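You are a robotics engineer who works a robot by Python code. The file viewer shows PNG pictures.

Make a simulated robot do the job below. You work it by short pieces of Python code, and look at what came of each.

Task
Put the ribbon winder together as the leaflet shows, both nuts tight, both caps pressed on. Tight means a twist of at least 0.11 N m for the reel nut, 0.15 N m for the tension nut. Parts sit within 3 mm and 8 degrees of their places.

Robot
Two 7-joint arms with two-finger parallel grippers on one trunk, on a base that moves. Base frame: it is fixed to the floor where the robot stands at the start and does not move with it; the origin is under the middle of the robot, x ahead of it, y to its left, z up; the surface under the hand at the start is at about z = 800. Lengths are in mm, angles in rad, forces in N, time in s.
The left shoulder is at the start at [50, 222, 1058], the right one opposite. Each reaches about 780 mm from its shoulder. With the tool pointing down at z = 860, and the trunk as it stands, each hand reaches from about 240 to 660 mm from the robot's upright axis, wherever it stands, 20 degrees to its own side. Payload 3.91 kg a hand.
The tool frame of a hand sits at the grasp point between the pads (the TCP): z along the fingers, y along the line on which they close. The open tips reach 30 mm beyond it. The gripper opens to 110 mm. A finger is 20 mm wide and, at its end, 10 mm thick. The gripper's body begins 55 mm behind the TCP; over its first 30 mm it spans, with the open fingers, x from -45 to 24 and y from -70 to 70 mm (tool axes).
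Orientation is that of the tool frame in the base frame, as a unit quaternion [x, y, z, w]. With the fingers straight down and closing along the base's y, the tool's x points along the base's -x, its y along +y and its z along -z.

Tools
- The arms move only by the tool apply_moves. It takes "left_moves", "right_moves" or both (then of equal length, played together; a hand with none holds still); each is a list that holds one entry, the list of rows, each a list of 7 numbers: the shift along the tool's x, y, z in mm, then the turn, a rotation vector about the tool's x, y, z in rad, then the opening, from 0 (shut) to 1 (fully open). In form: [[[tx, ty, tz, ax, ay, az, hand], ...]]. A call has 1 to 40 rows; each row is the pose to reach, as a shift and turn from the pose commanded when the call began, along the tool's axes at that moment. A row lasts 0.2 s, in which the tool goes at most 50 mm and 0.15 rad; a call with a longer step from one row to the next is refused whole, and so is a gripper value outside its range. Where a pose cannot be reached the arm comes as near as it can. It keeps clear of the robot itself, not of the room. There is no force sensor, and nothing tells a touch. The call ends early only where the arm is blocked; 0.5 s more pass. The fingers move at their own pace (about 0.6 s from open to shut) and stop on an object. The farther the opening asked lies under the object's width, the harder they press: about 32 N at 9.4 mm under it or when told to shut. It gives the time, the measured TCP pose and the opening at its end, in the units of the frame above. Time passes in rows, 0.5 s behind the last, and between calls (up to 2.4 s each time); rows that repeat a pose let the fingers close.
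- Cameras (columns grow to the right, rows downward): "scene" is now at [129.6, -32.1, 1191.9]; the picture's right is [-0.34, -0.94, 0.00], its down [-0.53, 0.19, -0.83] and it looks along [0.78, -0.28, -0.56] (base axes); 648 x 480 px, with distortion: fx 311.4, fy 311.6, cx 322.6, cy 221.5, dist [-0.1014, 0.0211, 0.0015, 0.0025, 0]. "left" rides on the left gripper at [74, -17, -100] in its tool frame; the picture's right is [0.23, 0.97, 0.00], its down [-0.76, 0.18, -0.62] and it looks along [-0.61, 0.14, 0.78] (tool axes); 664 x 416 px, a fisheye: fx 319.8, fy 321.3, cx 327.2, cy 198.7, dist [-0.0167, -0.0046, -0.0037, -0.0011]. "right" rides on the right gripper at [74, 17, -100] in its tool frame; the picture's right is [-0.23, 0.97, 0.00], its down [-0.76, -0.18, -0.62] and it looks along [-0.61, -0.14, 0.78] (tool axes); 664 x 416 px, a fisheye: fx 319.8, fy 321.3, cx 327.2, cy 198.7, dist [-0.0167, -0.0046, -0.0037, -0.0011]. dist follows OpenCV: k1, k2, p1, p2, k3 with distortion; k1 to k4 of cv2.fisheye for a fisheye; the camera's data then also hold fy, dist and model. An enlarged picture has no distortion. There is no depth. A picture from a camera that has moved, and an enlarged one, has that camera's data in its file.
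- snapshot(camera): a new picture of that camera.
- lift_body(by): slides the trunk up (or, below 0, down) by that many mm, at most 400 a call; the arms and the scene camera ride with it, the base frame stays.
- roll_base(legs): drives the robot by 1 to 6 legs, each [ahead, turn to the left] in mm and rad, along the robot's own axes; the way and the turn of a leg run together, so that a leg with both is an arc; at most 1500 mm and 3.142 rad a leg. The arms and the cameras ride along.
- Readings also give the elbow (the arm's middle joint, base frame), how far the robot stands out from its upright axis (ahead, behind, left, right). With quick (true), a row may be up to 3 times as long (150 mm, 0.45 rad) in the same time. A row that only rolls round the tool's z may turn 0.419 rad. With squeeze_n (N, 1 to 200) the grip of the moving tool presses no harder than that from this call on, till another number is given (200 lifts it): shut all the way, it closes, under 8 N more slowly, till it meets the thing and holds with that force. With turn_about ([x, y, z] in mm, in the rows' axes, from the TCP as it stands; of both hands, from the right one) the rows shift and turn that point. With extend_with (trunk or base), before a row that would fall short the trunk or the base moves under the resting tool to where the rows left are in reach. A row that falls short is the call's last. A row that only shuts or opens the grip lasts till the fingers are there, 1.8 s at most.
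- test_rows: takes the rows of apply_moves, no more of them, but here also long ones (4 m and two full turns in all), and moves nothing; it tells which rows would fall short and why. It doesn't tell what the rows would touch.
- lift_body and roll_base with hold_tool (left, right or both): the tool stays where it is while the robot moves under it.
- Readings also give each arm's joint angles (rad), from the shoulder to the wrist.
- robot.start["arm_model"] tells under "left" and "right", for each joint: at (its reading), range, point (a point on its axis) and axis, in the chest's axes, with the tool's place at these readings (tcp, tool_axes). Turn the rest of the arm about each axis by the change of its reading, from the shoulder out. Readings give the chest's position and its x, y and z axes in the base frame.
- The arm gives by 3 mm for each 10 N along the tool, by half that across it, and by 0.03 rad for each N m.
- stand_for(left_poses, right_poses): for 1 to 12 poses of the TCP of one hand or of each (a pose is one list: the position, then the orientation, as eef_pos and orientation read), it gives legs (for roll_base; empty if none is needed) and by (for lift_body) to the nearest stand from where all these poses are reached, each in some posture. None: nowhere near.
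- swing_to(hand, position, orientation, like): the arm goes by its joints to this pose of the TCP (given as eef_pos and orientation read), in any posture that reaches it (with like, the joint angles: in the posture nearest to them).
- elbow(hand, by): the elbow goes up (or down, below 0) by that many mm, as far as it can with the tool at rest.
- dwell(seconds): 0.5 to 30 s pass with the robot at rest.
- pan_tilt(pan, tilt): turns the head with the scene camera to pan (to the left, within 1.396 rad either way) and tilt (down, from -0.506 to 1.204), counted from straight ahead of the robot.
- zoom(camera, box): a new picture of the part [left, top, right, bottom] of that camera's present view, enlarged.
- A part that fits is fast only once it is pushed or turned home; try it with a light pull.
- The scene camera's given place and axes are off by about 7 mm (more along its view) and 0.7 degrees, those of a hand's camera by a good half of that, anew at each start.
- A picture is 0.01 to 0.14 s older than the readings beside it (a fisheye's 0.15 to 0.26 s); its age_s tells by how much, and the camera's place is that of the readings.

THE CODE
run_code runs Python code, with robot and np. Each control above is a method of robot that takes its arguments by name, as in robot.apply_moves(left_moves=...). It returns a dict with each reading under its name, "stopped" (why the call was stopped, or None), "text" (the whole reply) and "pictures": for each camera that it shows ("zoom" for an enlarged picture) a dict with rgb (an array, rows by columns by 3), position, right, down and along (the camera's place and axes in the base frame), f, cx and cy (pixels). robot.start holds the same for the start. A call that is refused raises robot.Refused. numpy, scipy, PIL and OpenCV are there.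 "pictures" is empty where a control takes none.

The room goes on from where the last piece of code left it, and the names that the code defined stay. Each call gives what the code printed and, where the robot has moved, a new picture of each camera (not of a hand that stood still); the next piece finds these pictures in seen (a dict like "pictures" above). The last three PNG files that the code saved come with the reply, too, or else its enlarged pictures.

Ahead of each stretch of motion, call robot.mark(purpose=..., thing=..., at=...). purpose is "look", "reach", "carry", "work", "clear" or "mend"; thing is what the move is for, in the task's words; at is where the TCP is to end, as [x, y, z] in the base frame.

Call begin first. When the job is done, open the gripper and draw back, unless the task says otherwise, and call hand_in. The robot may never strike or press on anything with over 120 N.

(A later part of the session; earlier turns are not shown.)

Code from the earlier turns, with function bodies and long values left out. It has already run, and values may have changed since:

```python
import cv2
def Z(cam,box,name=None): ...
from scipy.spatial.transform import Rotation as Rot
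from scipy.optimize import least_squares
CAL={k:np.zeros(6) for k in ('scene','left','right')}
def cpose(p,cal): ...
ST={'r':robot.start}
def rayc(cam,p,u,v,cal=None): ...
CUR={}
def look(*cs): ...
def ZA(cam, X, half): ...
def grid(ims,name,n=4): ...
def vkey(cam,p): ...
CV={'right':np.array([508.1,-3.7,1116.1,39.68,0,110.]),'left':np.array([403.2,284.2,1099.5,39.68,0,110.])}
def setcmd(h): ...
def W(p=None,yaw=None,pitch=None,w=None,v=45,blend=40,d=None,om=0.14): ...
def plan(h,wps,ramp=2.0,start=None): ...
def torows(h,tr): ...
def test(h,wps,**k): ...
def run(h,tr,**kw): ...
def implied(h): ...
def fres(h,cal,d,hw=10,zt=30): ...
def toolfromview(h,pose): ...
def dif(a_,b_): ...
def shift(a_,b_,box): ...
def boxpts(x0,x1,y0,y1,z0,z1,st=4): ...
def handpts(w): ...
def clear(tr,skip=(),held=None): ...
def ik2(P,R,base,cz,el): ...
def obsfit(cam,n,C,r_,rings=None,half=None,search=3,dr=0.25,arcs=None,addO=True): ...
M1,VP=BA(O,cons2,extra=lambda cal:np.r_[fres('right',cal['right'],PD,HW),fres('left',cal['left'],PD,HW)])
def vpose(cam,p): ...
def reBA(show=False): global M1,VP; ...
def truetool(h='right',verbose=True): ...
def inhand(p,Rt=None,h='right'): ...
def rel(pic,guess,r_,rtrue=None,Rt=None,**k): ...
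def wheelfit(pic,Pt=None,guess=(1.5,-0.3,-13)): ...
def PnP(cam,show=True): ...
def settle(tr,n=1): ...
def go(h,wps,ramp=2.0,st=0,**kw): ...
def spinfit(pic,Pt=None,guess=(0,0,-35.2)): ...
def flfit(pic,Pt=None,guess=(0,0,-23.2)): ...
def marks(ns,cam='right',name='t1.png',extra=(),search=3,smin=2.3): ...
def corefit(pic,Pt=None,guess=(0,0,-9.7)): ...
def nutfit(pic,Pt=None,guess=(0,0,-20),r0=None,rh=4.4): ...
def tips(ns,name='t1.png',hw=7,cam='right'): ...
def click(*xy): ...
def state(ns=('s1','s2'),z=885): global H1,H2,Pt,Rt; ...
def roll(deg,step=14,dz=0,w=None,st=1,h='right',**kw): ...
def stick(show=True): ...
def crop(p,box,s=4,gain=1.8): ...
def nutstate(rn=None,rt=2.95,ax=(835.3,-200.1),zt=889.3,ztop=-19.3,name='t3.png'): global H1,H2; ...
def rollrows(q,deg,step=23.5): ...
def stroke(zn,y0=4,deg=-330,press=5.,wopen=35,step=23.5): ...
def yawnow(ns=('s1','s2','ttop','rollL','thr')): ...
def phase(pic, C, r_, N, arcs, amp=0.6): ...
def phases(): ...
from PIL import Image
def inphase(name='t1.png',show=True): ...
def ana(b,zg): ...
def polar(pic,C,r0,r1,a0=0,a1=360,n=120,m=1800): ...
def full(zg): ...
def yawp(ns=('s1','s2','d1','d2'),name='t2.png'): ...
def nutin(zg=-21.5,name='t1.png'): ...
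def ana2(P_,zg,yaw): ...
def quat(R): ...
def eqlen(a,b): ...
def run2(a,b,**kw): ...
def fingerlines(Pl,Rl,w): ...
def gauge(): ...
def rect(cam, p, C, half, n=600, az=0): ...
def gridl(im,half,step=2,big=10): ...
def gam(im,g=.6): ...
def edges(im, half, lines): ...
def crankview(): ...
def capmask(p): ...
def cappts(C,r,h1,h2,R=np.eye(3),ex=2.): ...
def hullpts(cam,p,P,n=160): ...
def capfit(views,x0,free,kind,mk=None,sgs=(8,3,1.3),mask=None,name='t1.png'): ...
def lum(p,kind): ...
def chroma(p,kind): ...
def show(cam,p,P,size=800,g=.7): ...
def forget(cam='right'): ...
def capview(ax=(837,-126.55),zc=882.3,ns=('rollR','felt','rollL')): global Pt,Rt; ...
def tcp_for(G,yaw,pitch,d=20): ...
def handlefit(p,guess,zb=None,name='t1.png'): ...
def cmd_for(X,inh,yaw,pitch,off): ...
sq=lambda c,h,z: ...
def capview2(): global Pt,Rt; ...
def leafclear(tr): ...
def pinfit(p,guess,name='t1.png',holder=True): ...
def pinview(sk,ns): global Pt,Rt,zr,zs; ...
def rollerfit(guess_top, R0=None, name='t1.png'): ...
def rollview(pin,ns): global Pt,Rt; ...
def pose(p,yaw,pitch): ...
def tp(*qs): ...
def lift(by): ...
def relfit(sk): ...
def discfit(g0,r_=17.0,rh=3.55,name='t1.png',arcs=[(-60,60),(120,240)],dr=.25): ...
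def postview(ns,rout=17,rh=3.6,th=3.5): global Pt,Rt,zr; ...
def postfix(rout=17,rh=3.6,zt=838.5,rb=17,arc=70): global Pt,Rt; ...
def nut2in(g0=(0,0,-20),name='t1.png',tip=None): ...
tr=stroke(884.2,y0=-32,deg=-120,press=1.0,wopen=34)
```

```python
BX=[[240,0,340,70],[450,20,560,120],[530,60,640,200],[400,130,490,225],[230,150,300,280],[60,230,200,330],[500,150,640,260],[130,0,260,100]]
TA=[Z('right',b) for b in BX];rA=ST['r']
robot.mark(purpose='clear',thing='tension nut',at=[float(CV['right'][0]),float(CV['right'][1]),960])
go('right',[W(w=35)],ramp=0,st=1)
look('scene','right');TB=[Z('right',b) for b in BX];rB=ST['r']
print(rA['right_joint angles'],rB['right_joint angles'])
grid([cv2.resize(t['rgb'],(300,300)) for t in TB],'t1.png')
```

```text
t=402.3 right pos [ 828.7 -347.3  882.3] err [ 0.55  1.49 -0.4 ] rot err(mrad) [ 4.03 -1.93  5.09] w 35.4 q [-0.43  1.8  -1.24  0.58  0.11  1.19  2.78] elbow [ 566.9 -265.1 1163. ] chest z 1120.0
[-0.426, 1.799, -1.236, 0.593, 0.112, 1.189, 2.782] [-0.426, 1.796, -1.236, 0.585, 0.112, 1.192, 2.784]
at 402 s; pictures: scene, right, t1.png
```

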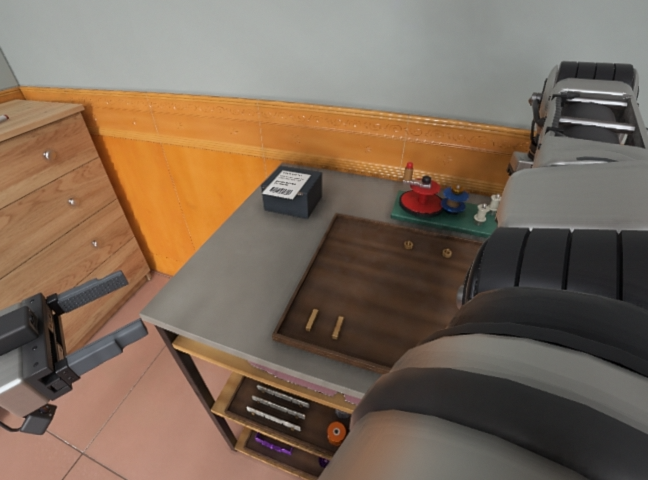

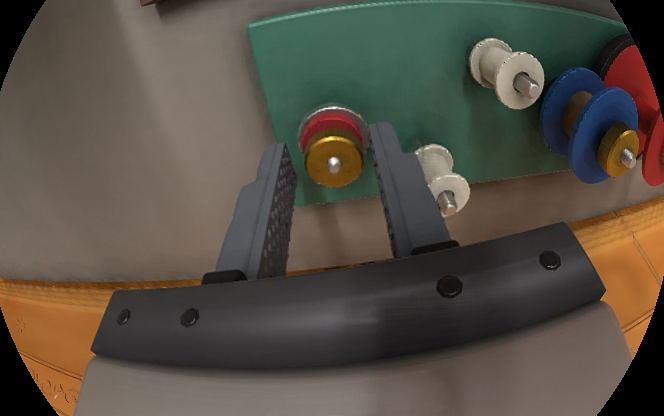

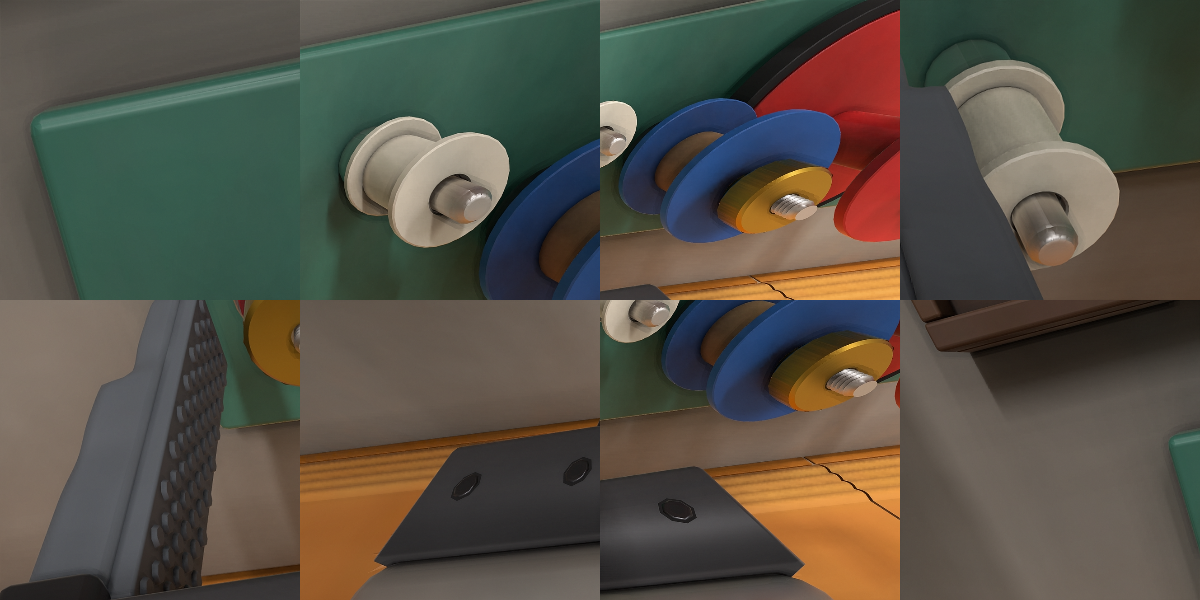

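```python
def track(A,B,uv,h=45):
    a=cv2.cvtColor(A['rgb'],cv2.COLOR_RGB2GRAY).astype(np.float32);b=cv2.cvtColor(B['rgb'],cv2.COLOR_RGB2GRAY).astype(np.float32)
    u,v=int(uv[0]),int(uv[1]);T_=b[v-h:v+h+1,u-h:u+h+1];m=cv2.matchTemplate(a,T_,cv2.TM_CCOEFF_NORMED)
    m2=np.full_like(m,-1);m2[max(0,v-h-50):v-h+50,max(0,u-h-50):u-h+50]=m[max(0,v-h-50):v-h+50,max(0,u-h-50):u-h+50]
    y,x=np.unravel_index(m2.argmax(),m.shape);sub=lambda l,c,r_:0.5*(l-r_)/(l-2*c+r_)
    return np.array([x+h+sub(*m[y,x-1:x+2]),y+h+sub(*m[y-1:y+2,x])]),np.array([u,v],float),m[y,x]
fe=[(0,(42,125),815.8),(1,(168,205),869.7),(1,(85,165),833),(2,(200,207),889.3),(3,(150,245),869.8),(7,(45,40),808),(6,(235,185),None),(2,(50,140),836),(3,(75,70),831)]
Xs=[];Ds=[]
for i,(u,v),z in fe:
    A,B=TA[i],TB[i];H_,W_=B['rgb'].shape[:2];ua,ub,s=track(A,B,(u*W_/300,v*H_/300),h=40)
    o,d_=rayc('right',B,*ub);X=o+d_*((z-o[2])/d_[2] if z else (962-o[0])/d_[0])
    PB0,RB0=cpose(CUR['right'],CAL['right'])
    Bf=dict(A);
    for k in('position','right','down','along'):Bf[k]=B[k]
    o2,da=rayc('right',Bf,*ua);Xs.append(X);Ds.append(da/np.linalg.norm(da));print(i,X,round(float(s),3),ua-ub)
Xs=np.array(Xs);Ds=np.array(Ds)
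def rs(x):
    v=(Xs-o-x[:3])@Rot.from_rotvec(x[3:]).as_matrix();v/=np.linalg.norm(v,axis=1)[:,None];return ((v-Ds)*1000).ravel()
so=least_squares(rs,np.zeros(6),loss='soft_l1',f_scale=.3);print('loaded minus free: shift',so.x[:3],'rot mrad',so.x[3:]*1000,np.abs(so.fun).reshape(-1,3).max(1))
```

```text
0 [ 772.6  -375.49  815.8 ] 0.99 [-5.87  1.25]
1 [ 805.28 -261.54  869.7 ] 0.966 [-14.65  19.07]
1 [ 804.06 -262.87  833.  ] 0.986 [-9.94 16.19]
2 [ 832.68 -203.02  889.3 ] 0.949 [-19.84  15.89]
3 [ 860.38 -296.73  869.8 ] 0.991 [-26.16  16.57]
7 [ 737.79 -431.77  808.  ] 0.989 [-3.88 -8.16]
6 [962.   -84.09 837.23] 0.931 [-19.85  10.95]
2 [ 820.21 -220.54  836.  ] 0.993 [-8.92 12.2 ]
3 [ 849.93 -298.76  831.  ] 0.996 [-21.41  15.88]
loaded minus free: shift [-0.64  0.46 -0.07] rot mrad [-0.9  -0.16 14.62] [0.19 0.07 0.48 0.05 0.21 0.01 0.23 0.28 0.84]
at 402 s; pictures: none, as the robot has not moved
```

```python
wps=[W(d=[0,0,45],v=22,blend=15),W([690,-240,975],w=90,v=45)]
tr=plan('right',wps);clear(tr);test('right',wps)
robot.mark(purpose='clear',thing='ribbon winder',at=[690,-240,975])
go('right',wps,st=2)
look('scene','right')
zs=ZA('scene',[835,-215,855],165);Image.fromarray(gam(cv2.resize(zs['rgb'],None,fx=2,fy=2,interpolation=cv2.INTER_CUBIC),.8)).save('t1.png')
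```

```text
clearance [('tfelt', 9.1), ('t', 12.6), ('tdisc', 15.5), ('roll2', 20.1), ('tc', 23.0)]
8 rows
every row is in reach
t=404.6 right pos [ 691.  -239.5  973.3] err [ 1.   0.5 -1.7] rot err(mrad) [ 4.03 -1.93  5.09] w 89.9 q [-0.3   2.56 -1.32  1.72  0.22  0.81  2.81] elbow [ 475.3 -179.8 1351.6] chest z 1122.2
at 405 s; pictures: scene, right, t1.png
```

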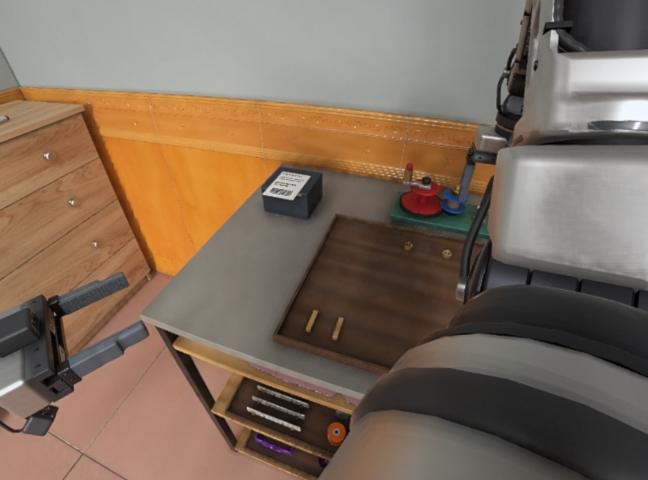

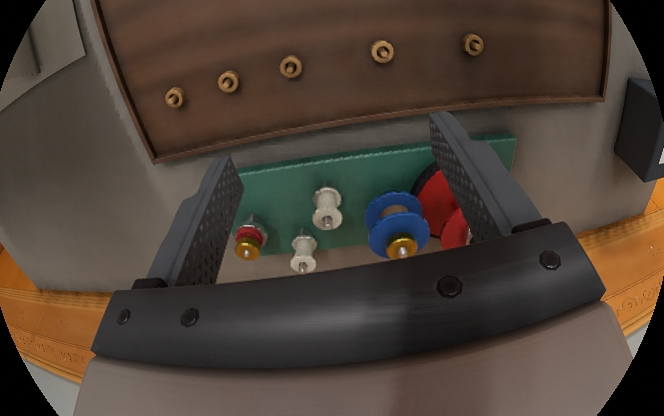

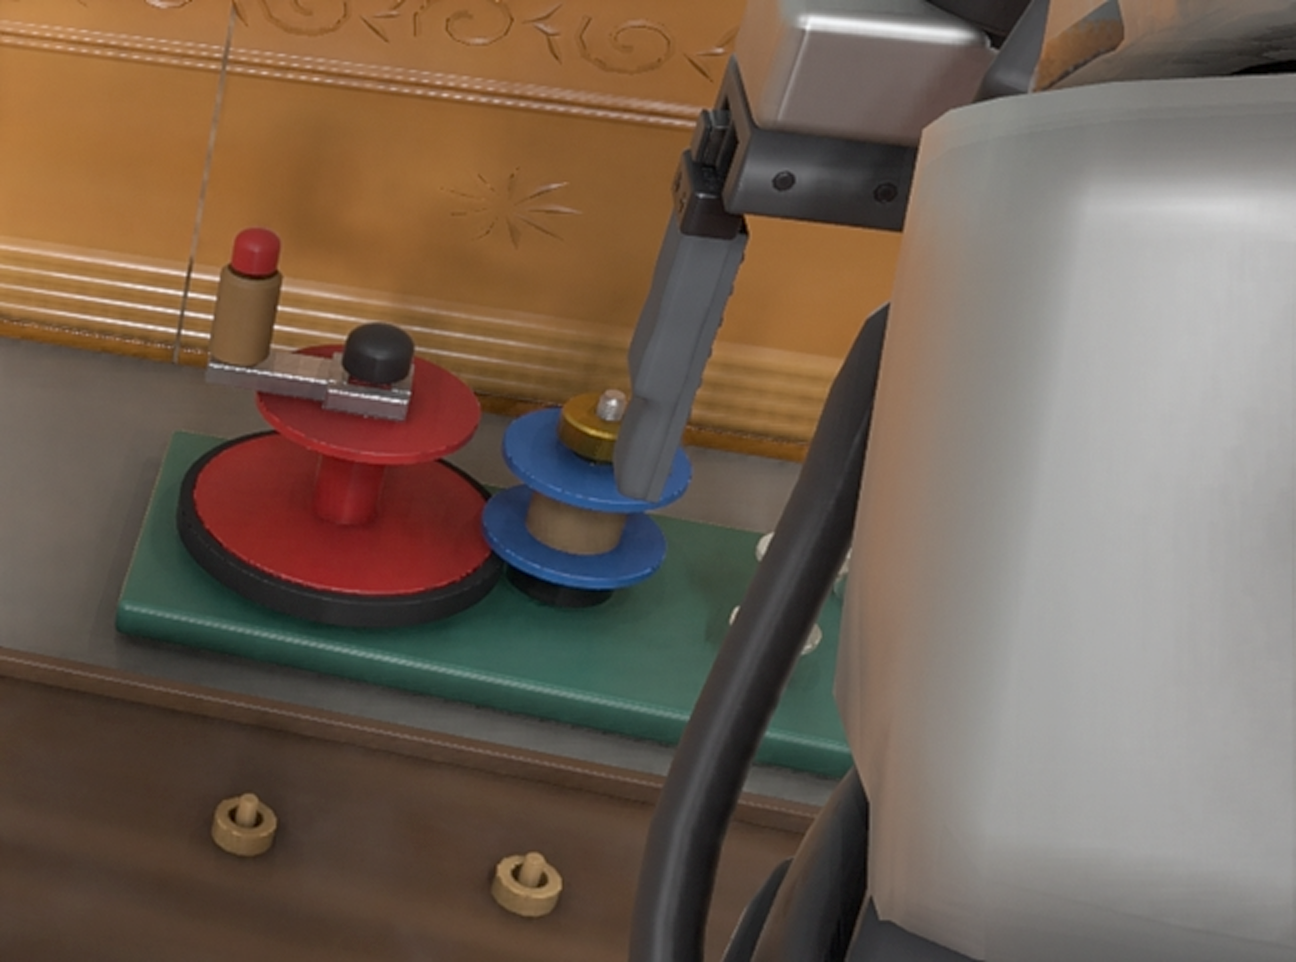

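```python
a=ZA('right',[831,-346.6,848],34);b=ZA('right',[833,-279,848],55);c=ZA('right',[835,-200,855],50)
grid([cv2.resize(gam(np.rot90(x['rgb'],2).copy(),.8),(600,600),interpolation=cv2.INTER_CUBIC) for x in(a,b,c)],'t1.png')
for n,r_,z in(('pin1t',2.8,None),('pin2t',2.8,None),('ttop',2.0,None),('thr',2.95,None)): obsfit('right',n,M1[n],r_,[],search=3,dr=.15,addO=False)
for n,C in(('roller1',[805.6,-260.7,860.3]),('roller2',[860.7,-297.2,860.3])): obsfit('right',n,np.array(C),13,[],search=3,dr=.2,addO=False)
l=Z('left',[20,0,200,90]);Image.fromarray(l['rgb']).save('t2.png')
print(Image.fromarray(CUR['right']['rgb']).size)
```

```text
right pin1t [ 806.39 -261.83  869.7 ] r 2.826 s 3.4
right pin2t [ 861.55 -298.19  869.8 ] r 2.718 s 3.61
right ttop [ 831.67 -347.45  866.42] r 1.965 s 4.84
right thr [ 835.08 -200.62  889.3 ] r 2.905 s 4.46
right roller1 [ 805.14 -262.04  860.3 ] r 12.945 s 4.98
right roller2 [ 861.01 -297.49  860.3 ] r 12.955 s 4.94
(664, 416)
at 405 s; pictures: t1.png, t2.png
```

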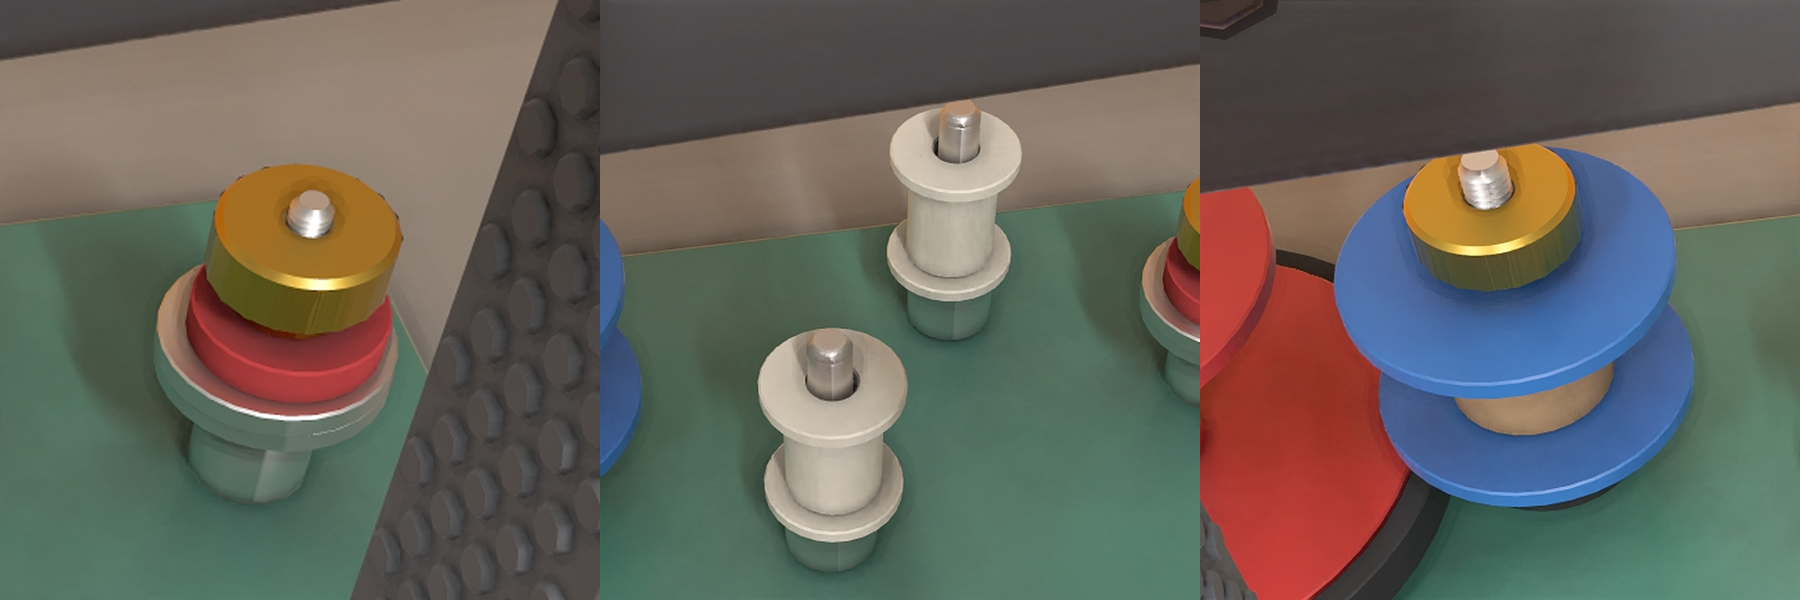

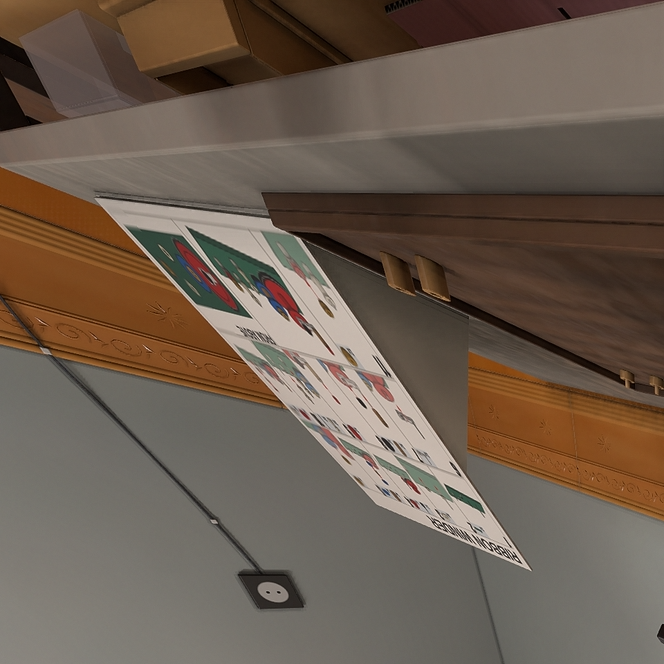

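Request:
hand_in()

```text
Handed in.
```

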